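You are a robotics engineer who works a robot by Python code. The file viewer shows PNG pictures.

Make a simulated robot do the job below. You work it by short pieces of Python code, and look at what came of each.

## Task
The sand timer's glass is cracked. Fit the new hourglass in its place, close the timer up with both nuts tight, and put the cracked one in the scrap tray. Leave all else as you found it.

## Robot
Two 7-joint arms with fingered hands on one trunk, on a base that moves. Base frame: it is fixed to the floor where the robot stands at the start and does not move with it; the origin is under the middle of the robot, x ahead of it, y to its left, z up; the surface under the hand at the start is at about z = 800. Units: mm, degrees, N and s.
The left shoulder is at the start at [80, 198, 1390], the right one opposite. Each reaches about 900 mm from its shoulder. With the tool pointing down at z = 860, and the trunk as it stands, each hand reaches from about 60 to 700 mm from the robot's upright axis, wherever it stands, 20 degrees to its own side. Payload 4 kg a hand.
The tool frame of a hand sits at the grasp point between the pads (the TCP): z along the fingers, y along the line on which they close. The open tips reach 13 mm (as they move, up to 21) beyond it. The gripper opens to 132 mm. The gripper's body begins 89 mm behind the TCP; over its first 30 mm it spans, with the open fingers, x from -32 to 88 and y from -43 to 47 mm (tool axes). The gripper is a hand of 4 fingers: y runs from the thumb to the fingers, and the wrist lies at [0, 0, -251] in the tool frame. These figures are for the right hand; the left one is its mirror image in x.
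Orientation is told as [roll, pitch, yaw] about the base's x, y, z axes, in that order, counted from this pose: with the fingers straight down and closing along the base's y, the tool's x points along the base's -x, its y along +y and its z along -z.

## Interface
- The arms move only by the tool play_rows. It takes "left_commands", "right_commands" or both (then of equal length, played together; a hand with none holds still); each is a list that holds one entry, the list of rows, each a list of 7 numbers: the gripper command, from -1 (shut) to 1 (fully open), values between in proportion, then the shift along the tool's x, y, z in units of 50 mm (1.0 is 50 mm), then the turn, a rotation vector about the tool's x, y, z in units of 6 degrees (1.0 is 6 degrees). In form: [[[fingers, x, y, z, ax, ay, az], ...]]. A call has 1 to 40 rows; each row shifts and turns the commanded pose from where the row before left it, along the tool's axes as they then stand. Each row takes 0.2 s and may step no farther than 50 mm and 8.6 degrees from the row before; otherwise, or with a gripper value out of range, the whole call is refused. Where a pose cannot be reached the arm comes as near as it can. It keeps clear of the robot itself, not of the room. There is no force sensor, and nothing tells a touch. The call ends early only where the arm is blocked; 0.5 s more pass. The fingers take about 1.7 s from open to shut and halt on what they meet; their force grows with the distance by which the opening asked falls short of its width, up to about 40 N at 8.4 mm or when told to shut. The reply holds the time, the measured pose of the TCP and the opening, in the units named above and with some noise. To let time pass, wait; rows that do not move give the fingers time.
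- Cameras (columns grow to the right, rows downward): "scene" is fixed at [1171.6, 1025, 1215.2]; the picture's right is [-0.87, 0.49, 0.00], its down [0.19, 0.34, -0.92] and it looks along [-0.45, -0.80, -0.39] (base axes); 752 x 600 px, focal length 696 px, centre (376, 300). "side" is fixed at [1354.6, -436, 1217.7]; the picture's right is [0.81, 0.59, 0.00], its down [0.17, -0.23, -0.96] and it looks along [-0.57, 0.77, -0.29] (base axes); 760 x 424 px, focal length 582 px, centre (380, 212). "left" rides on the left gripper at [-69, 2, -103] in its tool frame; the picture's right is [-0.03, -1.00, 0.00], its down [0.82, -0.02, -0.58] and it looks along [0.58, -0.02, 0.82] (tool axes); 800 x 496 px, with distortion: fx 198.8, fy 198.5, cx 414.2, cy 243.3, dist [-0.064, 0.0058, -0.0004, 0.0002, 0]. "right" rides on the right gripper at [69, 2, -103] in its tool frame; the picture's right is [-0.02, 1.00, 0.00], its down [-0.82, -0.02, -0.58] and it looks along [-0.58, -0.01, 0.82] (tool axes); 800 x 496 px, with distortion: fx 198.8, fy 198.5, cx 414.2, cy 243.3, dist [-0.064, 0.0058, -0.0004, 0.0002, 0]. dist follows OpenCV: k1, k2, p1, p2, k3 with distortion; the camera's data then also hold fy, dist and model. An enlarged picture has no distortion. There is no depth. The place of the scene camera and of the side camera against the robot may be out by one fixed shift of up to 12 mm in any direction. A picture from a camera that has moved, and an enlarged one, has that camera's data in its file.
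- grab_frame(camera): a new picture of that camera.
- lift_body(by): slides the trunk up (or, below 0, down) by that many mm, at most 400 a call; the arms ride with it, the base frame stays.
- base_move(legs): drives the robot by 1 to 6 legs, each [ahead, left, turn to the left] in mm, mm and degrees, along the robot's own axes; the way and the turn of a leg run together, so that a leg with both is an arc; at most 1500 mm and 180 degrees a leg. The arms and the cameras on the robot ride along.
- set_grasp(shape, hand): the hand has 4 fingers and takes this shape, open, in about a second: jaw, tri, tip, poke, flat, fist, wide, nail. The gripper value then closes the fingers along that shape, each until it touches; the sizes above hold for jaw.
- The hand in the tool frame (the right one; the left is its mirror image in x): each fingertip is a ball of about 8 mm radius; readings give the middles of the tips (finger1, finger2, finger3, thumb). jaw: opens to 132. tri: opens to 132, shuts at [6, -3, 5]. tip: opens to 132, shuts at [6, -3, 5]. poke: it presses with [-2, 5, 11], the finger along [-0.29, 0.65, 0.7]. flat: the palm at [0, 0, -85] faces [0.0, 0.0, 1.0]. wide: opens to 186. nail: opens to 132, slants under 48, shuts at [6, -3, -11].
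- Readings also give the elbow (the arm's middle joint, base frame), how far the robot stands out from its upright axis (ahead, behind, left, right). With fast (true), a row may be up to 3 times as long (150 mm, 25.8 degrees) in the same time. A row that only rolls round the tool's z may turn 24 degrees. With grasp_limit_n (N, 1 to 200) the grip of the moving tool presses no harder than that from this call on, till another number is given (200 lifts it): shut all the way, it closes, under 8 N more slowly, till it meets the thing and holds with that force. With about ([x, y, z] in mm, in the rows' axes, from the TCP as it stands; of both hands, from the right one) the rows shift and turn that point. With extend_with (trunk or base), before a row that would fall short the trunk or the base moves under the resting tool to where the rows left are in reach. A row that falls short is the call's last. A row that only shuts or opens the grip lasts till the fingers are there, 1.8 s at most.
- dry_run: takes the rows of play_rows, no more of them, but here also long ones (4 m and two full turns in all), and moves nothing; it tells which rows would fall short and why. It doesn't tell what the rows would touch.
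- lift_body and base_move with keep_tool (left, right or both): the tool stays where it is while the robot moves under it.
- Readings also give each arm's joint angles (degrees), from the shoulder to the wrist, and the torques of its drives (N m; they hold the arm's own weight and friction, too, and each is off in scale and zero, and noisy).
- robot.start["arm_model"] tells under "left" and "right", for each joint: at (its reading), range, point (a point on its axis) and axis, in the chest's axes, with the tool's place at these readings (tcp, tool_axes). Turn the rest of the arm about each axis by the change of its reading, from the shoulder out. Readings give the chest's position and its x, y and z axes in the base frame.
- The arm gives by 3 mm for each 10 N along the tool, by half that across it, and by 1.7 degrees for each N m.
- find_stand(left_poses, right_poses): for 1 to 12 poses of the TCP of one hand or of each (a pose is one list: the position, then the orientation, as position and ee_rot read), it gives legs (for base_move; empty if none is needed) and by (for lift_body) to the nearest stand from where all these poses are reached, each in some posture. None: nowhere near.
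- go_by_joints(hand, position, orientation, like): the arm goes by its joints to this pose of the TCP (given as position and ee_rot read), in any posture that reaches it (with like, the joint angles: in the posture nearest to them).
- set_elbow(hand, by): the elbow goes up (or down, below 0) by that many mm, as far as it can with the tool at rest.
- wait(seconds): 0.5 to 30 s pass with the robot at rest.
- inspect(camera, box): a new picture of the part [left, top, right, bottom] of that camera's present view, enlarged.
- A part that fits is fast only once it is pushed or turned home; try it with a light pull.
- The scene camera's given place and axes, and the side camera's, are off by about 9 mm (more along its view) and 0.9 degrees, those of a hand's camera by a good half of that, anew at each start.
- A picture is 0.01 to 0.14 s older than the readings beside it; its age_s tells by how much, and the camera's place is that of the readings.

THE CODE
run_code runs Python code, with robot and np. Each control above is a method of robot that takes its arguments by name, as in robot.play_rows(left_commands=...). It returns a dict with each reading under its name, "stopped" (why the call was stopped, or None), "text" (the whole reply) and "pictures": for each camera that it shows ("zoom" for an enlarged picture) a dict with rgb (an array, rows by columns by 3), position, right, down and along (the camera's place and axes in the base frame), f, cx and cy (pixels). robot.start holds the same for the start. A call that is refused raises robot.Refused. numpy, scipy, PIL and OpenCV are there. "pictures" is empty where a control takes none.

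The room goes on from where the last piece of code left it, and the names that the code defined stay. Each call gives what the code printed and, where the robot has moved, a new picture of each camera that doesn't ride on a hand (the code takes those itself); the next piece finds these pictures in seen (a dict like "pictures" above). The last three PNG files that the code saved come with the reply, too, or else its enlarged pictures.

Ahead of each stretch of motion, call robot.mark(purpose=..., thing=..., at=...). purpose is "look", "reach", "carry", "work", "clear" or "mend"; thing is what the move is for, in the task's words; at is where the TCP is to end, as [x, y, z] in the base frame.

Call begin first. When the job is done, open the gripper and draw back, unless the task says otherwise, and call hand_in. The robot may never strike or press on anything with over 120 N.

Request:
begin()

```text
The code runs in /workdir/runs/start0.
time_s: 0.0
left_position: [344.7, 402.3, 1000.0]
left_ee_rot: [0.2, 0.1, -0.1]
left_opening: 131.8
left_shape: jaw
left_fingertips: [[-18.8, 73.5, 5.2], [18.1, 73.3, 5.0], [18.2, -73.8, 5.2], [-18.0, -74.3, 5.7]]
left_joint angles: [37.8, -38.9, 83.2, 69.2, 61.3, -149.5, 113.5]
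left_joint torques: [0.8, 6.31, 11.41, 6.23, -0.06, -0.01, -0.01]
left_elbow: [109.7, 221.2, 1167.2]
right_position: [616.3, 14.2, 1105.3]
right_ee_rot: [0.0, 0.1, 0.1]
right_opening: 131.9
right_shape: jaw
right_fingertips: [[18.4, 73.8, 5.8], [-17.2, 74.1, 4.4], [-17.9, -74.0, 4.3], [18.0, -73.6, 6.2]]
right_joint angles: [-21.6, 42.1, 32.4, 41.9, 68.0, -157.3, -0.3]
right_joint torques: [1.23, 22.33, 13.1, 3.79, -0.29, -0.1, -0.02]
right_elbow: [343.9, -91.1, 1258.1]
trunk travel left (down, up): [-800.0, 40.0]
robot x, y, heading: [1.9, 2.5, 0.1]
stands out: [663.0, 275.0, 486.0, 284.0]
chest position: [2.7, 1.5, 1390.9]
chest axes: [[1.0, 0.0, -0.0023], [0.0, 1.0, -0.001], [0.0023, 0.001, 1.0]]
at 0 s; pictures: scene, side
```

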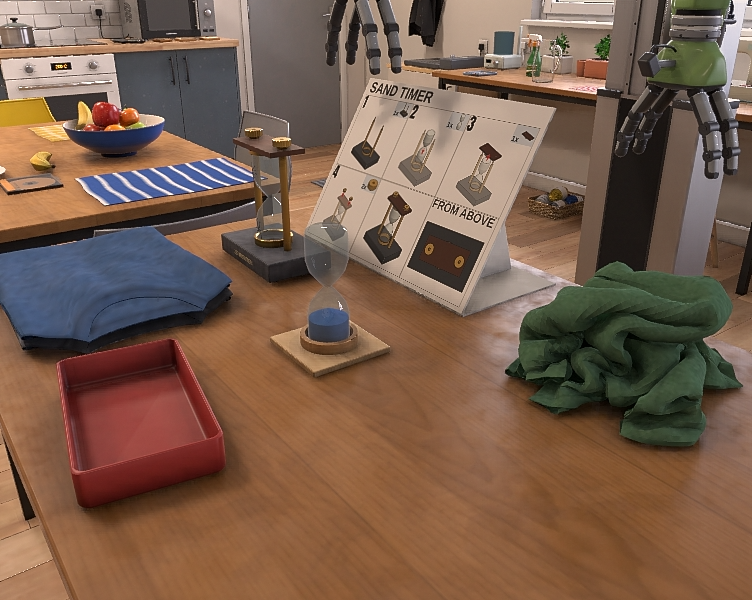

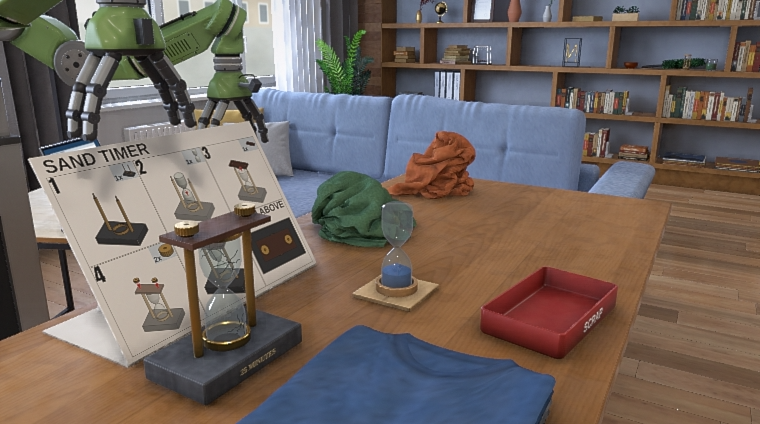

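```python
import numpy as np, json
from PIL import Image
print(robot.start.keys())
print(robot.start['arm_model'])
def save(p,name): Image.fromarray(np.asarray(p['rgb']).astype('uint8')).save(name)
r=robot.inspect(camera='scene',box=[300,60,570,320]); print(r['text']); save(r['pictures']['zoom'],'a.png')
r=robot.inspect(camera='scene',box=[200,110,360,290]); save(r['pictures']['zoom'],'b.png')
r=robot.inspect(camera='side',box=[130,190,320,410]); save(r['pictures']['zoom'],'c.png')
print({k:v for k,v in r['pictures']['zoom'].items() if k!='rgb'}, r['pictures']['zoom']['rgb'].shape)
```

```text
dict_keys(['stopped', 'text', 'time_s', 'left_position', 'left_ee_rot', 'left_opening', 'left_shape', 'left_fingertips', 'left_joint angles', 'left_joint torques', 'left_elbow', 'right_position', 'right_ee_rot', 'right_opening', 'right_shape', 'right_fingertips', 'right_joint angles', 'right_joint torques', 'right_elbow', 'trunk travel left (down, up)', 'robot x, y, heading', 'stands out', 'chest position', 'chest axes', 'pictures', 'arm_model'])
{'left': {'at': [37.84, -38.89, 83.19, 69.2, 61.32, -149.48, 113.46], 'range': [[-107.0, 107.0], [-66.0, 124.0], [-26.0, 95.0], [2.0, 147.0], [-164.0, 164.0], [-164.0, 164.0], [-172.0, 172.0]], 'point': [[76.6, 196.0, 100.6], [76.8, 196.1, 0.5], [-6.2, 131.5, -130.5], [107.0, 219.4, -225.1], [189.1, 283.2, -219.0], [339.2, 399.8, -135.8], [339.5, 400.1, -205.8]], 'axis': [[-0.0023, -0.001, 1.0], [0.6135, -0.7897, 0.0006], [0.6135, -0.7897, 0.0006], [0.6135, -0.7897, 0.0006], [-0.7233, -0.5622, -0.401], [-0.3476, -0.7959, 0.4957], [-0.0043, -0.0038, 1.0]], 'slides': [False, False, False, False, False, False, False], 'tcp': [340.2, 400.8, -387.1], 'tool_axes': [[-1.0, 0.001, -0.0042], [0.0009, 1.0, 0.0038], [0.0043, 0.0038, -1.0]]}, 'right':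 {'at': [-21.62, 42.1, 32.38, 41.85, 68.02, -157.26, -0.34], 'range': [[-107.0, 107.0], [-66.0, 124.0], [-26.0, 95.0], [2.0, 147.0], [-164.0, 164.0], [-164.0, 164.0], [-172.0, 172.0]], 'point': [[76.6, -199.1, 100.2], [76.8, -199.0, 0.1], [181.8, -157.4, -124.2], [341.2, -94.2, -134.0], [437.4, -56.0, -122.7], [610.0, 12.4, -30.1], [610.4, 12.4, -100.1]], 'axis': [[0.0023, 0.001, -1.0], [0.3685, -0.9296, -0.0001], [0.3685, -0.9296, -0.0001], [0.3685, -0.9296, -0.0001], [0.8321, 0.3298, 0.446], [0.8685, -0.0043, -0.4957], [0.0052, 0.0009, -1.0]], 'slides': [False, False, False, False, False, False, False], 'tcp': [611.3, 12.6, -281.5], 'tool_axes': [[-1.0, -0.0004, -0.0052], [-0.0005, 1.0, 0.0009], [0.0052, 0.0009, -1.0]]}}
2.31 times; it has an f, cx and cy of its own
{'position': array([1354.6, -436. , 1217.7]), 'right': array([0.8053, 0.5929, 0.    ]), 'down': array([ 0.1715, -0.2329, -0.9573]), 'along': array([-0.5675,  0.7709, -0.2892]), 'f': 1122.6, 'cx': 678.7, 'cy': 42.4, 'age_s': 0.032} (424, 760, 3)
at 0 s; pictures: a.png, b.png, c.png
```

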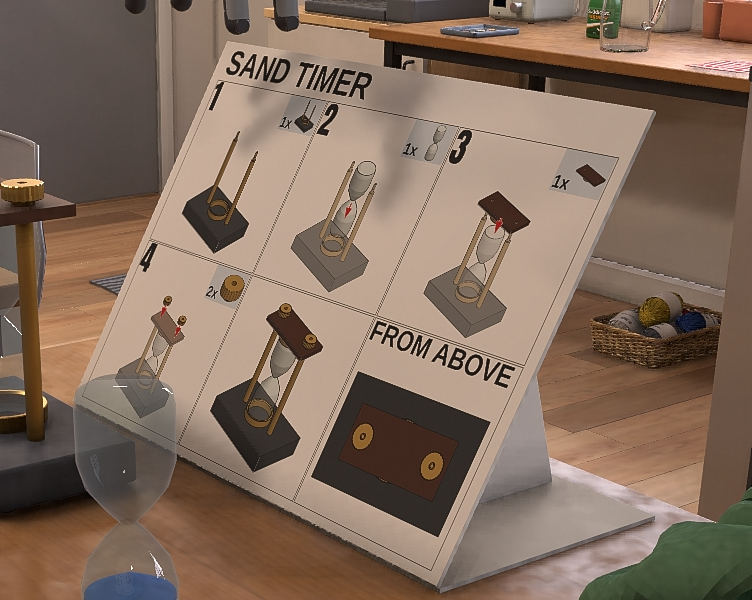

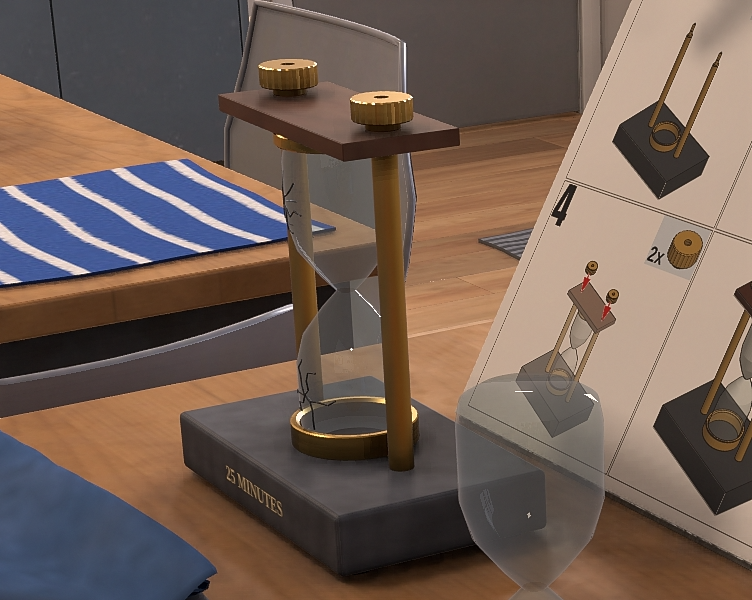

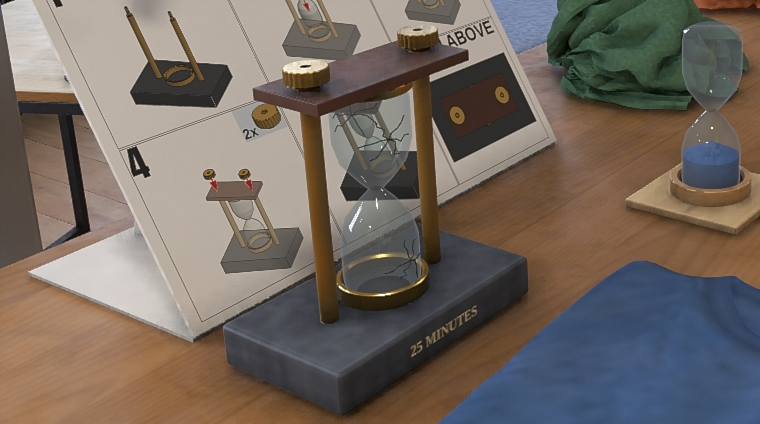

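```python
Z={}
def zoom(cam,box,name):
    r=robot.inspect(camera=cam,box=box); p=r['pictures']['zoom']; save(p,name+'.png'); Z[name]=p; return p
zoom('scene',[345,90,470,190],'a')
zoom('scene',[420,110,545,210],'b')
zoom('scene',[315,175,440,275],'c')
```

```text
at 0 s; pictures: a.png, b.png, c.png
```

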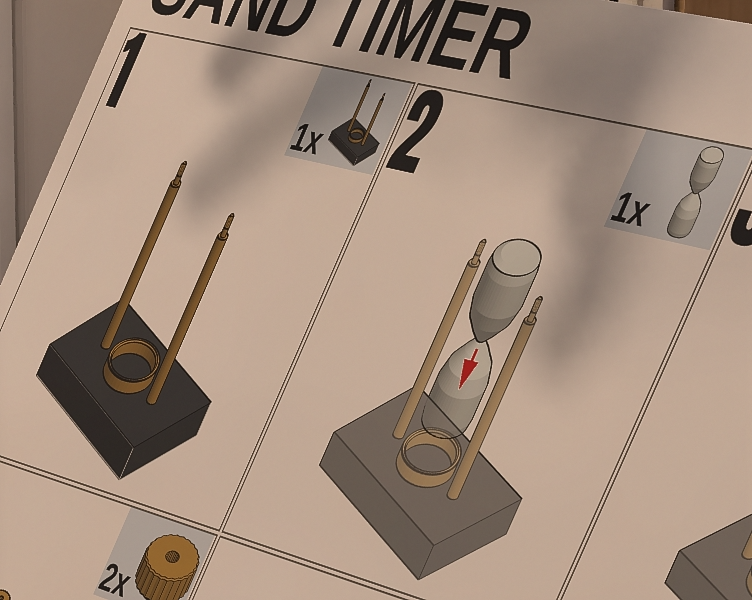

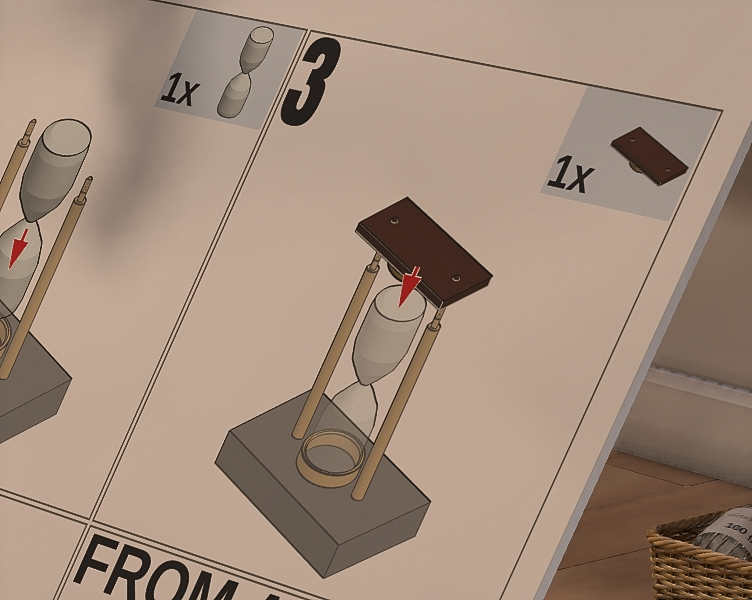

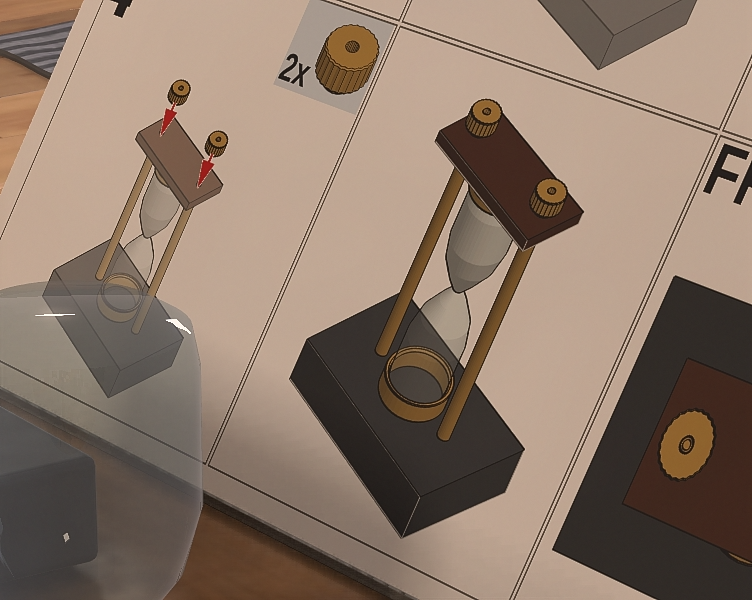

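```python
zoom('scene',[210,105,335,205],'s_top')
zoom('side',[150,192,277,263],'d_top')
zoom('scene',[210,190,335,290],'s_bot')
```

```text
at 0 s; pictures: s_top.png, d_top.png, s_bot.png
```

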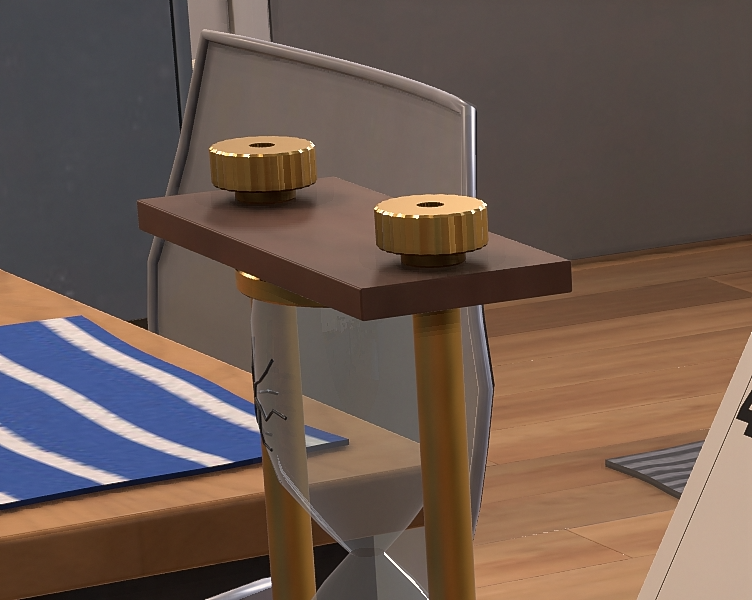

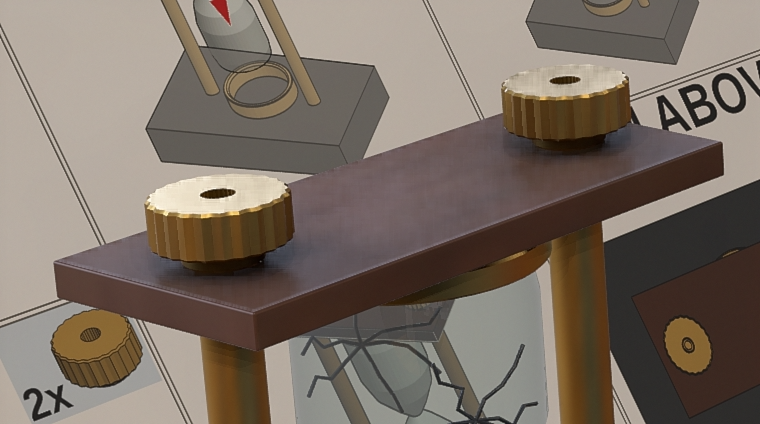

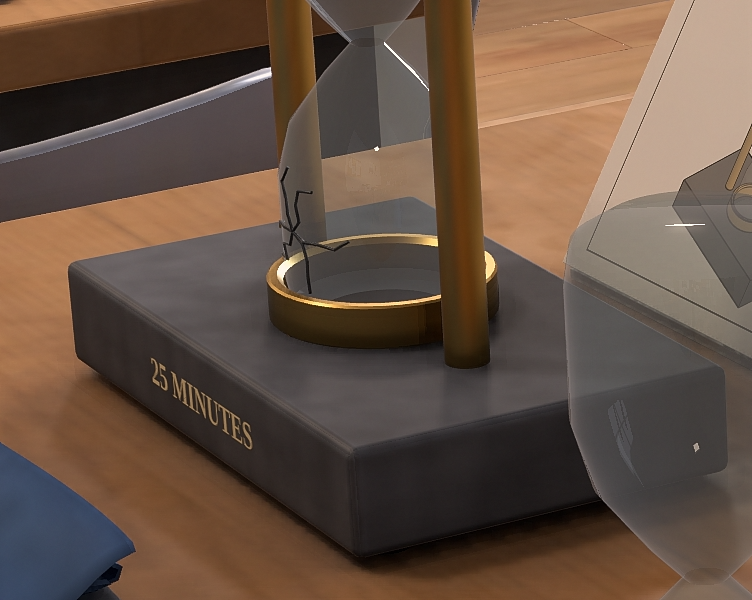

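```python
zoom('side',[130,305,320,411],'d_bot')
zoom('scene',[260,215,400,380],'s_new')
zoom('side',[330,195,460,315],'d_new')
```

```text
at 0 s; pictures: d_bot.png, s_new.png, d_new.png
```

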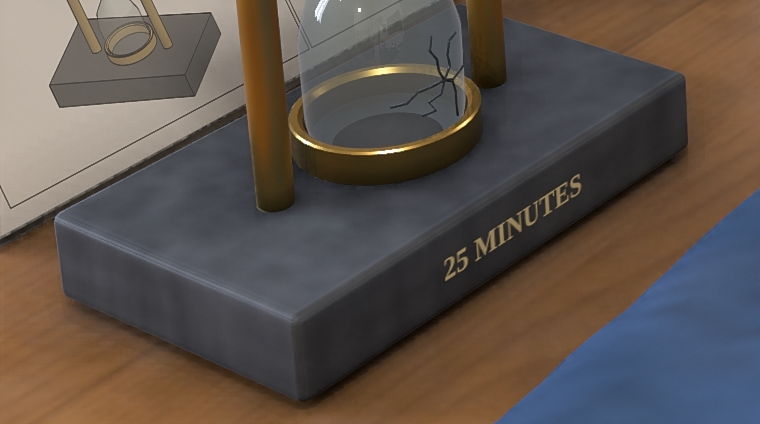

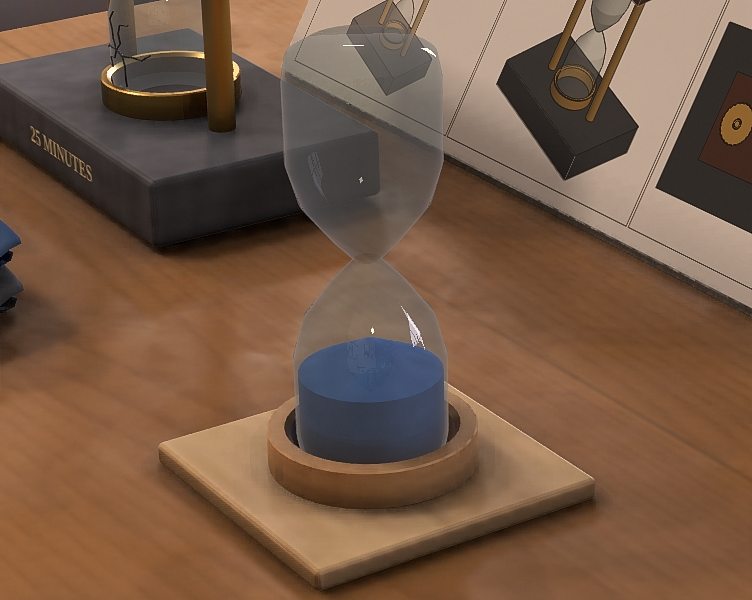

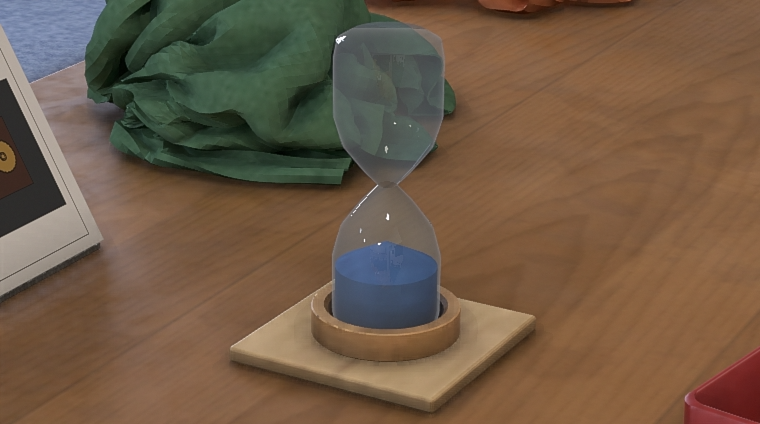

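```python
for c in ['left','right']:
    r=robot.grab_frame(camera=c); p=r['pictures'][c]; Z[c+'0']=p; save(p,c+'0.png'); print({k:v for k,v in p.items() if k!='rgb'})
for c in ['scene','side']:
    p=robot.start['pictures'][c]; Z[c]=p; print({k:v for k,v in p.items() if k!='rgb'})
```

```text
{'position': array([ 413.9,  403.5, 1104.5]), 'right': array([ 0.0261, -0.9997, -0.0015]), 'down': array([-0.816 , -0.0221,  0.5777]), 'along': array([-0.5775, -0.0138, -0.8163]), 'f': 198.8, 'cx': 414.2, 'cy': 243.3, 'fy': 198.5, 'dist': array([-0.064 ,  0.0058, -0.0004,  0.0002,  0.    ]), 'model': 'radial', 'age_s': 0.048}
{'position': array([ 546.8,   17.2, 1209.5]), 'right': array([ 0.0251,  0.9997, -0.0016]), 'down': array([ 0.8158, -0.0196,  0.5779]), 'along': array([ 0.5777, -0.0158, -0.8161]), 'f': 198.8, 'cx': 414.2, 'cy': 243.3, 'fy': 198.5, 'dist': array([-0.064 ,  0.0058, -0.0004,  0.0002,  0.    ]), 'model': 'radial', 'age_s': 0.036}
{'position': array([1171.6, 1025. , 1215.2]), 'right': array([-0.8741,  0.4857,  0.    ]), 'down': array([ 0.1911,  0.344 , -0.9193]), 'along': array([-0.4465, -0.8036, -0.3935]), 'f': 696.4, 'cx': 376.0, 'cy': 300.0, 'age_s': 0.053}
{'position': array([1354.6, -436. , 1217.7]), 'right': array([0.8053, 0.5929, 0.    ]), 'down': array([ 0.1715, -0.2329, -0.9573]), 'along': array([-0.5675,  0.7709, -0.2892]), 'f': 582.5, 'cx': 380.0, 'cy': 212.0, 'age_s': 0.032}
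at 0 s; pictures: left0.png, right0.png
```

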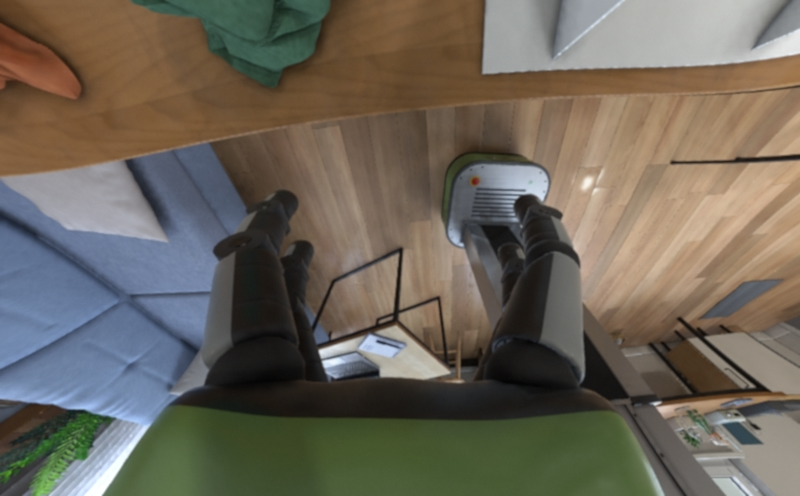

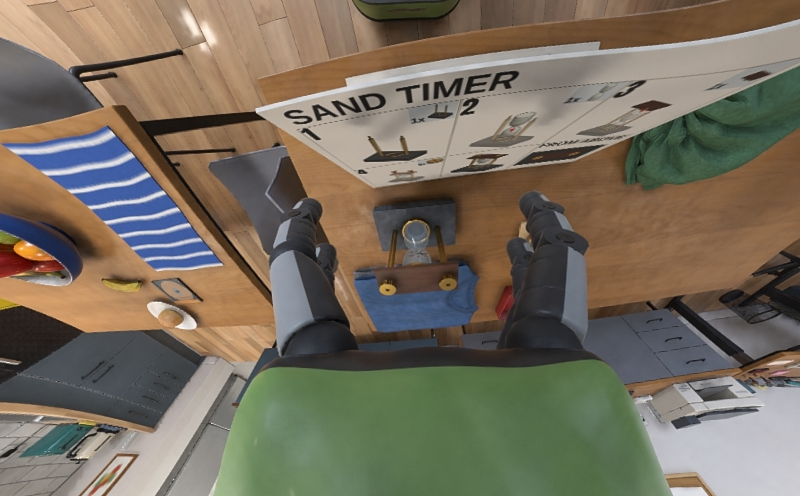

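```python
import cv2
def ray(p,u,v):
    if p.get('dist') is not None and 'dist' in p:
        K=np.array([[p['f'],0,p['cx']],[0,p['fy'],p['cy']],[0,0,1]])
        x,y=cv2.undistortPointsIter(np.array([[[u,v]]],float),K,np.array(p['dist'],float),None,None,(cv2.TERM_CRITERIA_COUNT|cv2.TERM_CRITERIA_EPS,100,1e-9))[0,0]
    else:
        x=(u-p['cx'])/p['f']; y=(v-p['cy'])/p['f']
    d=np.array(p['along'])+x*np.array(p['right'])+y*np.array(p['down'])
    return np.array(p['position'],float), d/np.linalg.norm(d)
def proj(p,X):
    X=np.atleast_2d(np.array(X,float))-np.array(p['position'])
    z=X@np.array(p['along']); x=X@np.array(p['right'])/z; y=X@np.array(p['down'])/z
    if 'dist' in p and p['dist'] is not None:
        k1,k2,p1,p2,k3=p['dist']; r2=x*x+y*y; s=1+k1*r2+k2*r2*r2+k3*r2**3
        x,y=x*s+2*p1*x*y+p2*(r2+2*x*x), y*s+p1*(r2+2*y*y)+2*p2*x*y
        return np.c_[p['cx']+p['f']*x,p['cy']+p['fy']*y]
    return np.c_[p['cx']+p['f']*x,p['cy']+p['f']*y]
def tri(obs):
    A=np.zeros((3,3));b=np.zeros(3);rs=[]
    for n,u,v in obs:
        o,d=ray(Z[n] if isinstance(n,str) else n,u,v); M=np.eye(3)-np.outer(d,d); A+=M;b+=M@o; rs.append((o,M))
    X=np.linalg.solve(A,b); return X.round(1),[round(float(np.linalg.norm(M@(X-o))),1) for o,M in rs]
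def onz(n,u,v,z):
    o,d=ray(Z[n] if isinstance(n,str) else n,u,v); return (o+d*(z-o[2])/d[2]).round(1)
print('nutR(-y)',tri([('s_top',262,145),('d_top',217,193)]))
print('nutL(+y)',tri([('s_top',430,205),('d_top',565,80)]))
print('plate corner +x,-y',tri([('s_top',137,201),('d_top',256,315)]))
print('plate corner +x,+y',tri([('s_top',360,290),('d_top',722,144)]))
print('base corner +x,-y top',tri([('s_bot',69,264),('d_bot',298,318)]))
print('base corner +x,+y top',tri([('s_bot',352,450),('d_bot',685,76)]))
print('base corner +x,+y bot',tri([('s_bot',357,558),('d_bot',688,149)]))
print('new waist',tri([('s_new',367,259),('d_new',387,185)]))
print('coaster +x+y',tri([('s_new',319,588),('d_new',535,330)]))
print('coaster +x-y',tri([('s_new',160,462),('d_new',432,412)]))
zoom('right',[350,180,490,310],'r_timer')
zoom('right',[300,20,700,268],'r_card')
```

```text
nutR(-y) (array([ 797.2,  -57.4, 1020. ]), [9.0, 9.0])
nutL(+y) (array([ 787.5,   37.3, 1018.4]), [8.7, 8.7])
plate corner +x,-y (array([ 827.9,  -73. , 1005.9]), [8.7, 8.7])
plate corner +x,+y (array([ 814.4,   56.1, 1003.8]), [8.3, 8.3])
base corner +x,-y top (array([854.4, -94.2, 847.5]), [5.7, 5.7])
base corner +x,+y top (array([836.5,  79.9, 844. ]), [6.0, 6.0])
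base corner +x,+y bot (array([836.7,  79.9, 815.4]), [5.4, 5.4])
new waist (array([841.6, 303.1, 890. ]), [5.2, 5.2])
coaster +x+y (array([889.1, 361.9, 806.7]), [4.1, 4.1])
coaster +x-y (array([901.4, 254.3, 808.9]), [3.1, 3.1])
at 0 s; pictures: r_timer.png, r_card.png
```

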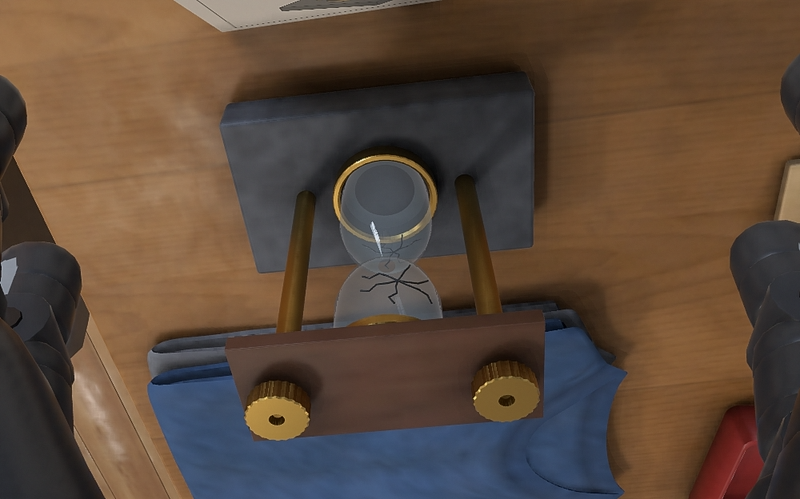

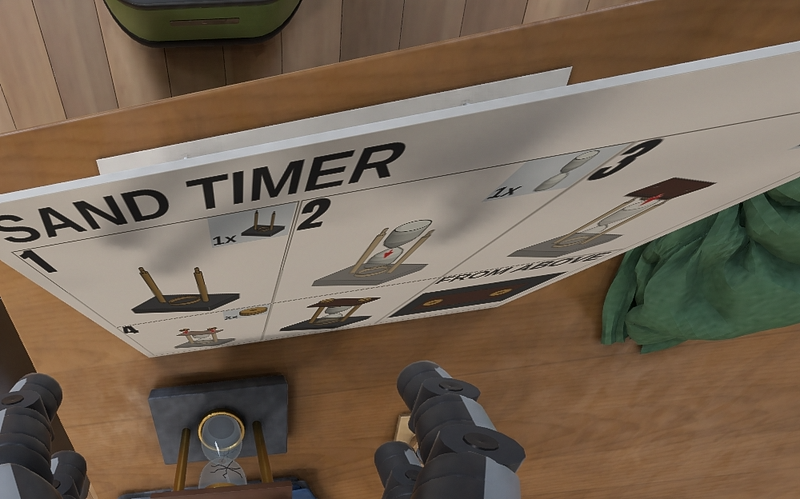

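```python
from scipy.spatial.transform import Rotation as Rot
R0=np.diag([-1.,1,-1])
def Rof(rpy): return Rot.from_euler('xyz',rpy,degrees=True).as_matrix()@R0
def rpyof(R): return Rot.from_matrix(R@R0.T).as_euler('xyz',degrees=True)
def tips(r,h): return np.array(r[h+'_position'])+np.array(r[h+'_fingertips'])@Rof(r[h+'_ee_rot']).T
S0=robot.start
from PIL import ImageDraw
def overlay(n,pts,name=None,rad=None,col=(0,255,0)):
    p=Z[n] if isinstance(n,str) else n
    im=Image.fromarray(np.asarray(p['rgb']).astype('uint8')); d=ImageDraw.Draw(im)
    for i,(u,v) in enumerate(proj(p,pts)):
        rr=3 if rad is None else rad*p['f']/((np.array(pts[i])-p['position'])@p['along'])
        d.ellipse([u-rr,v-rr,u+rr,v+rr],outline=col); d.text((u+rr,v),str(i),fill=col)
    im.save(name or 'ov.png')
zoom('scene',[305,0,430,100],'s_rh'); overlay('s_rh',tips(S0,'right'),'s_rh.png',8)
zoom('scene',[605,85,750,200],'s_lh'); overlay('s_lh',tips(S0,'left'),'s_lh.png',8)
zoom('side',[55,50,285,178],'d_h'); overlay('d_h',np.r_[tips(S0,'right'),tips(S0,'left')],'d_h.png',8)
print(tips(S0,'right'),tips(S0,'left'))
```

```text
[[ 597.76112793   87.96775594 1099.53212288]
 [ 633.36293934   88.32989334 1100.86998705]
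 [ 634.32159487  -59.76865906 1100.96876517]
 [ 598.41768998  -59.43132265 1099.13142535]] [[363.61962741 475.78479456 995.02378992]
 [326.71973738 475.64849987 995.28749288]
 [326.36175742 328.55049493 994.57419489]
 [362.55990183 327.9890648  994.00927249]]
at 0 s; pictures: s_rh.png, s_lh.png, d_h.png
```

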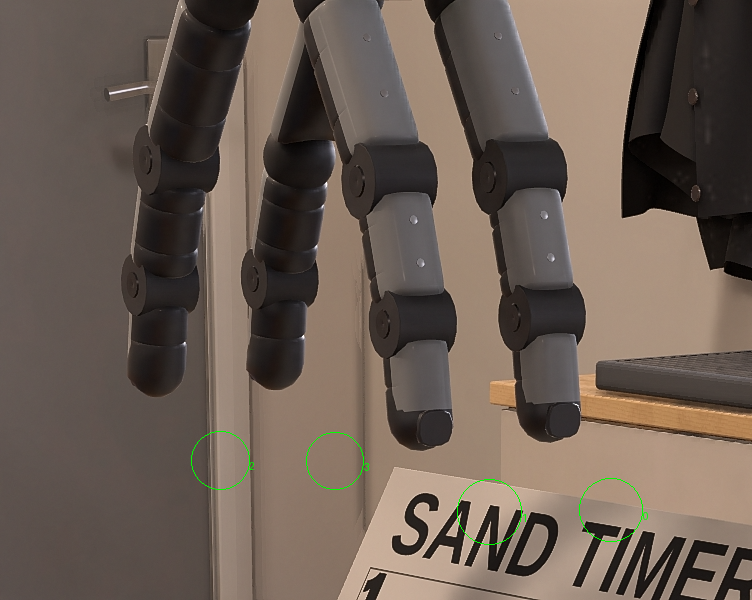

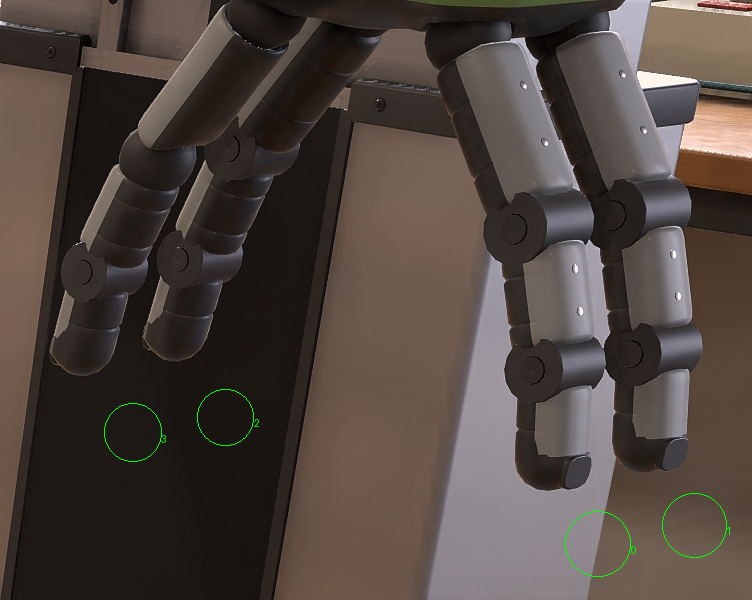

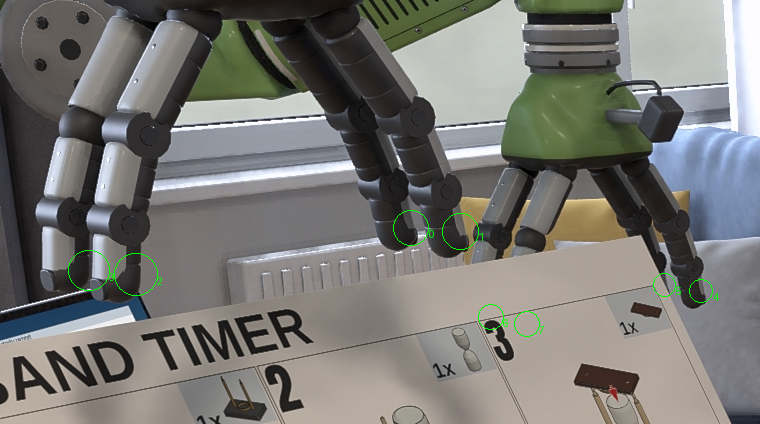

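```python
zoom('scene',[30,325,260,515],'s_tray')
zoom('side',[465,260,635,365],'d_tray')
zoom('side',[15,115,335,375],'d_card')
```

```text
at 0 s; pictures: s_tray.png, d_tray.png, d_card.png
```

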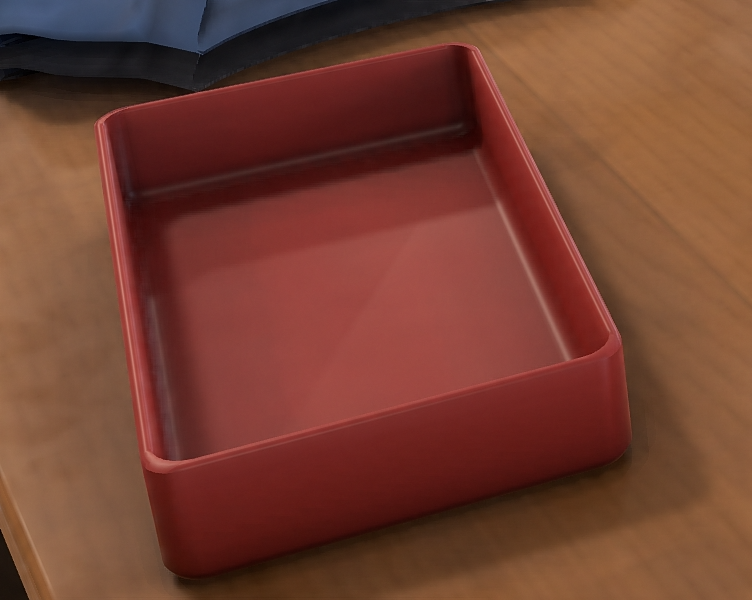

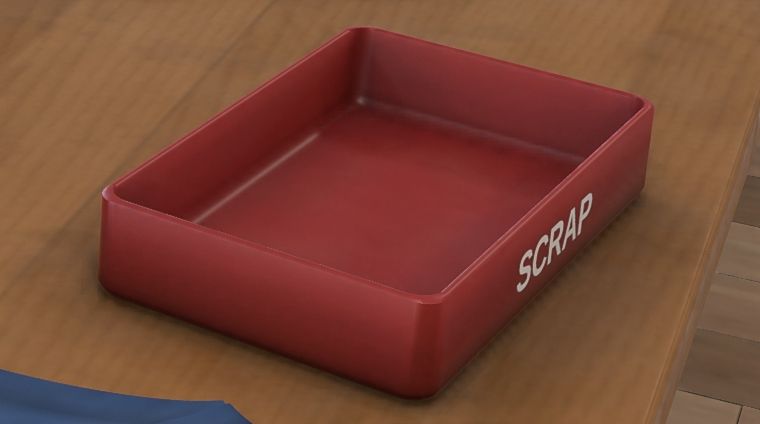

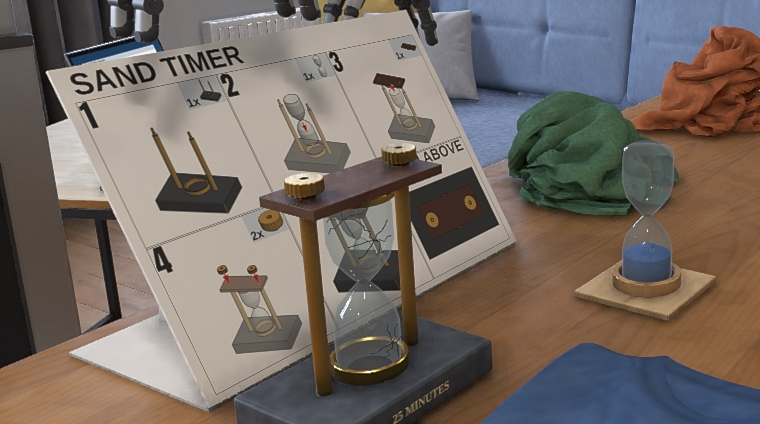

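```python
zoom('scene',[290,65,590,325],'s_card')
zoom('left',[460,0,800,130],'l_card')
zoom('right',[240,30,460,200],'r_card2')
```

```text
at 0 s; pictures: s_card.png, l_card.png, r_card2.png
```

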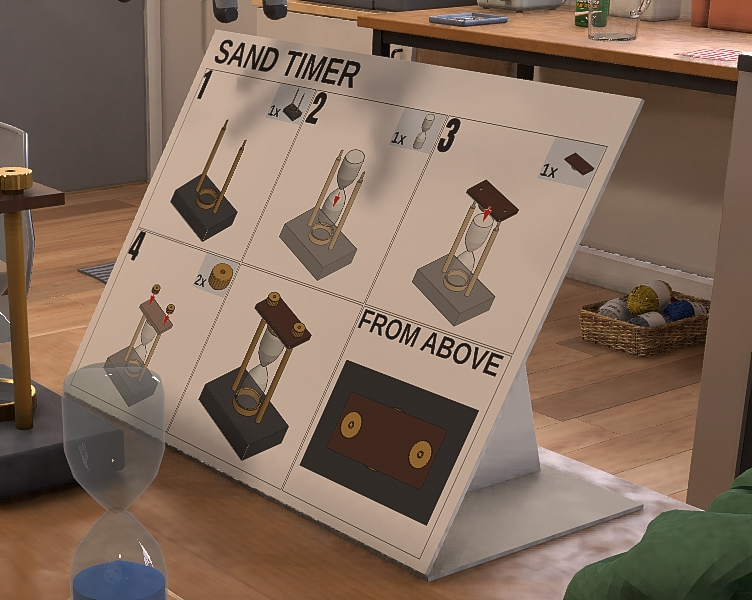

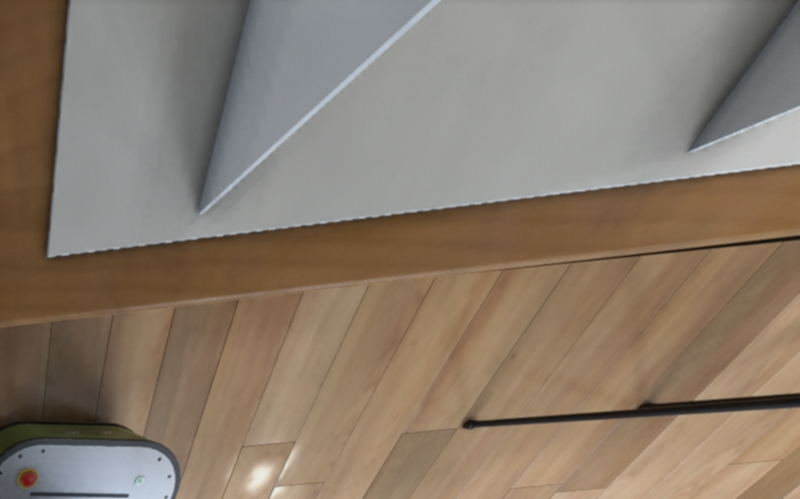

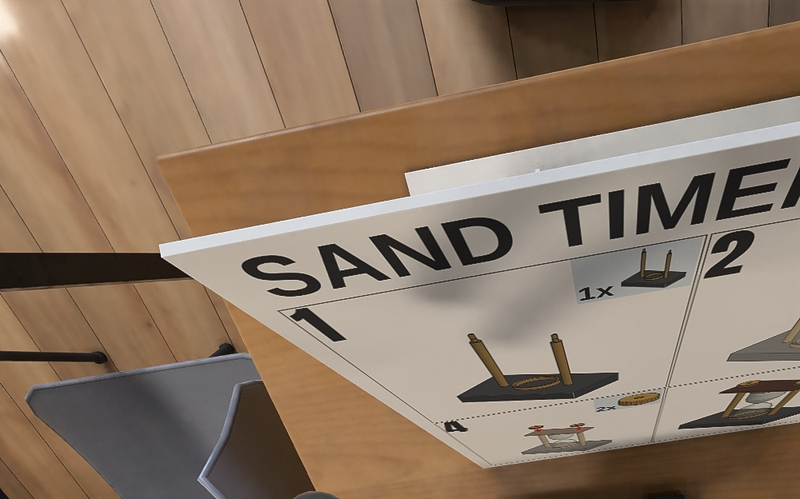

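```python
from scipy.optimize import least_squares
print({k:v for k,v in Z['r_timer'].items() if k!='rgb'})
for n,p in Z.items():
    p['cam']={'s':'scene','d':'side','r':'right','l':'left'}.get(n[0],'scene')
Z['side']['cam']='side'
def zoom(cam,box,name):
    r=robot.inspect(camera=cam,box=[int(round(b)) for b in box]); p=r['pictures']['zoom']; p['cam']=cam; save(p,name+'.png'); Z[name]=p; return p
def grab(cam,name):
    r=robot.grab_frame(camera=cam); p=r['pictures'][cam]; p['cam']=cam; save(p,name+'.png'); Z[name]=p; return p
CAL={c:np.zeros(6) for c in ['scene','side','left','right']}
def corr(p,cal=None):
    c=(cal or CAL)[p['cam']]
    A=np.c_[p['right'],p['down'],p['along']]
    u,_,vt=np.linalg.svd(A); A=u@vt
    q=dict(p); q['position']=np.array(p['position'])+A@c[:3]
    B=A@Rot.from_rotvec(np.radians(c[3:])).as_matrix()
    q['right'],q['down'],q['along']=B.T
    return q
tr=tips(S0,'right'); tl=tips(S0,'left')
KNOWN=[('s_rh',156,368,tr[2]),('s_rh',275,361,tr[3]),('s_rh',419,418,tr[1]),('s_rh',545,411,tr[0]),
('s_lh',82,346,tl[3]),('s_lh',177,332,tl[2]),('s_lh',548,457,tl[0]),('s_lh',644,439,tl[1]),
('d_h',68,277,tr[3]),('d_h',116,281,tr[2]),('d_h',396,233,tr[0]),('d_h',445,238,tr[1]),('d_h',692,295,tl[0])]
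OBS={
'nutR':[('s_top',262,145),('d_top',217,193),('r_timer',277,419)],
'nutL':[('s_top',430,205),('d_top',565,80),('r_timer',507,401)],
'pl+-':[('s_top',137,201),('d_top',256,315),('r_timer',254,441)],
'pl++':[('s_top',360,290),('d_top',722,144),('r_timer',543,417)],
'pl-+':[('s_top',571,261),('r_timer',545,322)],
'pl--':[('d_top',54,263),('r_timer',225,349)],
'b+-':[('s_bot',69,264),('d_bot',298,318),('r_timer',258,272)],
'b++':[('s_bot',352,450),('d_bot',685,76),('r_timer',533,247)],
'b--':[('d_bot',56,216),('r_timer',221,122)],
'b-+':[('s_bot',723,369),('r_timer',533,90)],
'waistN':[('s_new',367,259),('d_new',387,185)],
'co++':[('s_new',319,574),('d_new',535,317)],
'co+-':[('s_new',160,444),('d_new',432,400)],
'cardTR':[('s_card',215,30),('d_card',46,71),('r_card2',161,256)],
'cardTL':[('s_card',640,98),('d_card',408,11)],
'cardBL':[('s_card',427,574),('d_card',515,243)],
'cardBR':[('d_card',210,403),('r_card2',485,467)],
'foot-+':[('s_card',643,505),('l_card',48,256),('r_card',571,67)],
'foot--':[('d_card',69,353),('r_card2',405,173)],
'tr++':[('s_tray',155,468),('d_tray',651,102)],
'tr+-':[('s_tray',101,119),('d_tray',432,301)],
'tr--':[('s_tray',470,46),('d_tray',106,191)],
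'tr-+':[('s_tray',616,345),('d_tray',358,29)],
}
ZP={'foot-+':(803,2),'foot--':(803,2)}
def BA(verbose=True):
    global CAL,P
    names=list(OBS); cams=['scene','side','left','right']
    x0=np.r_[np.concatenate([CAL[c] for c in cams]),np.concatenate([tri([(corr(Z[n]),u,v) for n,u,v in OBS[k]])[0] for k in names])]
    def res(x,det=False):
        cal={c:x[6*i:6*i+6] for i,c in enumerate(cams)}; cache={}
        def C(n):
            if n not in cache: cache[n]=corr(Z[n],cal)
            return cache[n]
        out=[];D=[]
        def rr(n,u,v,X,s):
            q=C(n); e=(proj(q,X)[0]-[u,v])*((X-q['position'])@q['along'])/q['f']; out.extend(e/s); return e
        for n,u,v,X in KNOWN: D.append((n,'known',rr(n,u,v,X,1.0)))
        for i,k in enumerate(names):
            X=x[24+3*i:27+3*i]
            for n,u,v in OBS[k]: D.append((n,k,rr(n,u,v,X,0.5 if k[:3] in('nut','pl+','pl-','pin') else 1.2)))
            if k in ZP: out.append((X[2]-ZP[k][0])/ZP[k][1])
        for c in cams:
            s=(9,0.7) if c in('scene','side') else (3,0.4)
            out.extend(cal[c][:3]/s[0]); out.extend(cal[c][3:]/s[1])
        return D if det else np.array(out)
    s=least_squares(res,x0,loss='soft_l1')
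    CAL={c:s.x[6*i:6*i+6] for i,c in enumerate(cams)}
    P={k:s.x[24+3*i:27+3*i] for i,k in enumerate(names)}
    if verbose:
        for c in cams: print(c,CAL[c].round(2))
        for k in names: print(k,P[k].round(1))
        for n,k,e in res(s.x,True):
            if np.linalg.norm(e)>1.3: print('  res',n,k,e.round(1))
BA()
```

```text
{'position': array([ 546.8,   17.2, 1209.5]), 'right': array([ 0.0251,  0.9997, -0.0016]), 'down': array([ 0.8158, -0.0196,  0.5779]), 'along': array([ 0.5777, -0.0158, -0.8161]), 'f': 749.9, 'cx': 377.5, 'cy': 242.7, 'age_s': 0.036}
scene [ 8.35  5.46  4.54 -0.88  0.36  0.28]
side [ 3.53 -3.82  7.2   0.07  0.08 -0.2 ]
left [ 4.45  1.46  0.26 -0.11  0.19  0.22]
right [ -5.65   2.49 -10.68  -0.23   0.08   0.38]
nutR [ 783.6  -36.9 1007.1]
nutL [ 775.8   58.6 1007. ]
pl+- [814.  -52.1 992.9]
pl++ [802.8  78.6 992.5]
pl-+ [745.6  73.9 992.8]
pl-- [756.6 -57.  992.6]
b+- [840.7 -73.3 832.3]
b++ [825.9 103.6 832.3]
b-- [732.5 -81.6 831.4]
b-+ [718.4  94.1 831.7]
waistN [834.7 326.9 882.5]
co++ [883.  386.6 806.6]
co+- [893.7 278.6 807.3]
cardTR [ 539.8  -96.  1065. ]
cardTL [ 494.4  322.5 1064.4]
cardBL [639.3 337.  803.5]
cardBR [686.8 -77.  808.3]
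foot-+ [450.5 316.1 801.7]
foot-- [ 497.7 -100.7  802.5]
tr++ [1150.2  491.6  839.4]
tr+- [1137.7  280.4  839.2]
tr-- [1013.5  289.4  839.5]
tr-+ [1026.9  497.6  838.9]
  res s_rh known [-1.   1.3]
  res s_rh known [ 1.1 -1.1]
at 0 s; pictures: none, as the robot has not moved
```

```python
def C(n): return corr(Z[n])
def onZ(n,u,v,z): return onz(C(n),u,v,z)
print('table edge',onZ('r_card2',158,158,800),onZ('r_card2',799,22,800),onZ('l_card',0,327,800),onZ('l_card',799,238,800),onZ('left0',10,175,800))
print('table right end',onZ('r_card2',310,490,800))
print('leg foot',onZ('l_card',468,425,0),onZ('l_card',645,405,0))
print('far edge',onZ('scene',0,420,800),onZ('scene',70,598,800))
print('shirt',[onZ('scene',u,v,805) for u,v in [(232,295),(200,325),(85,352),(22,348),(152,228)]])
print('green',[onZ('scene',u,v,800) for u,v in [(505,375),(550,413),(690,446),(740,388)]])
zoom('left',[400,110,640,400],'l_base')
zoom('scene',[540,0,752,300],'s_col')
zoom('right',[300,0,520,60],'r_base')
```

```text
table edge [ 485.8 -254.7  800. ] [440.  136.2 800. ] [415.5 339.4 800. ] [ 470.  -127.3  800. ] [ 325.7 1103.2  800. ]
table right end [ 705.8 -236.5  800. ]
leg foot [  239.4 -1120.8     0. ] [  298.6 -1547.      0. ]
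far edge [1203.7  302.9  800. ] [1173.6  586.8  800. ]
shirt [array([890.9, 121.4, 805. ]), array([959.9, 195.5, 805. ]), array([1103.7,  199.5,  805. ]), array([1169.7,  149.9,  805. ]), array([ 918.1, -250.9,  805. ])]
green [array([688.6, 490.1, 800. ]), array([698.1, 575.9, 800. ]), array([619.3, 687.6, 800. ]), array([478.7, 642.9, 800. ])]
at 0 s; pictures: l_base.png, s_col.png, r_base.png
```

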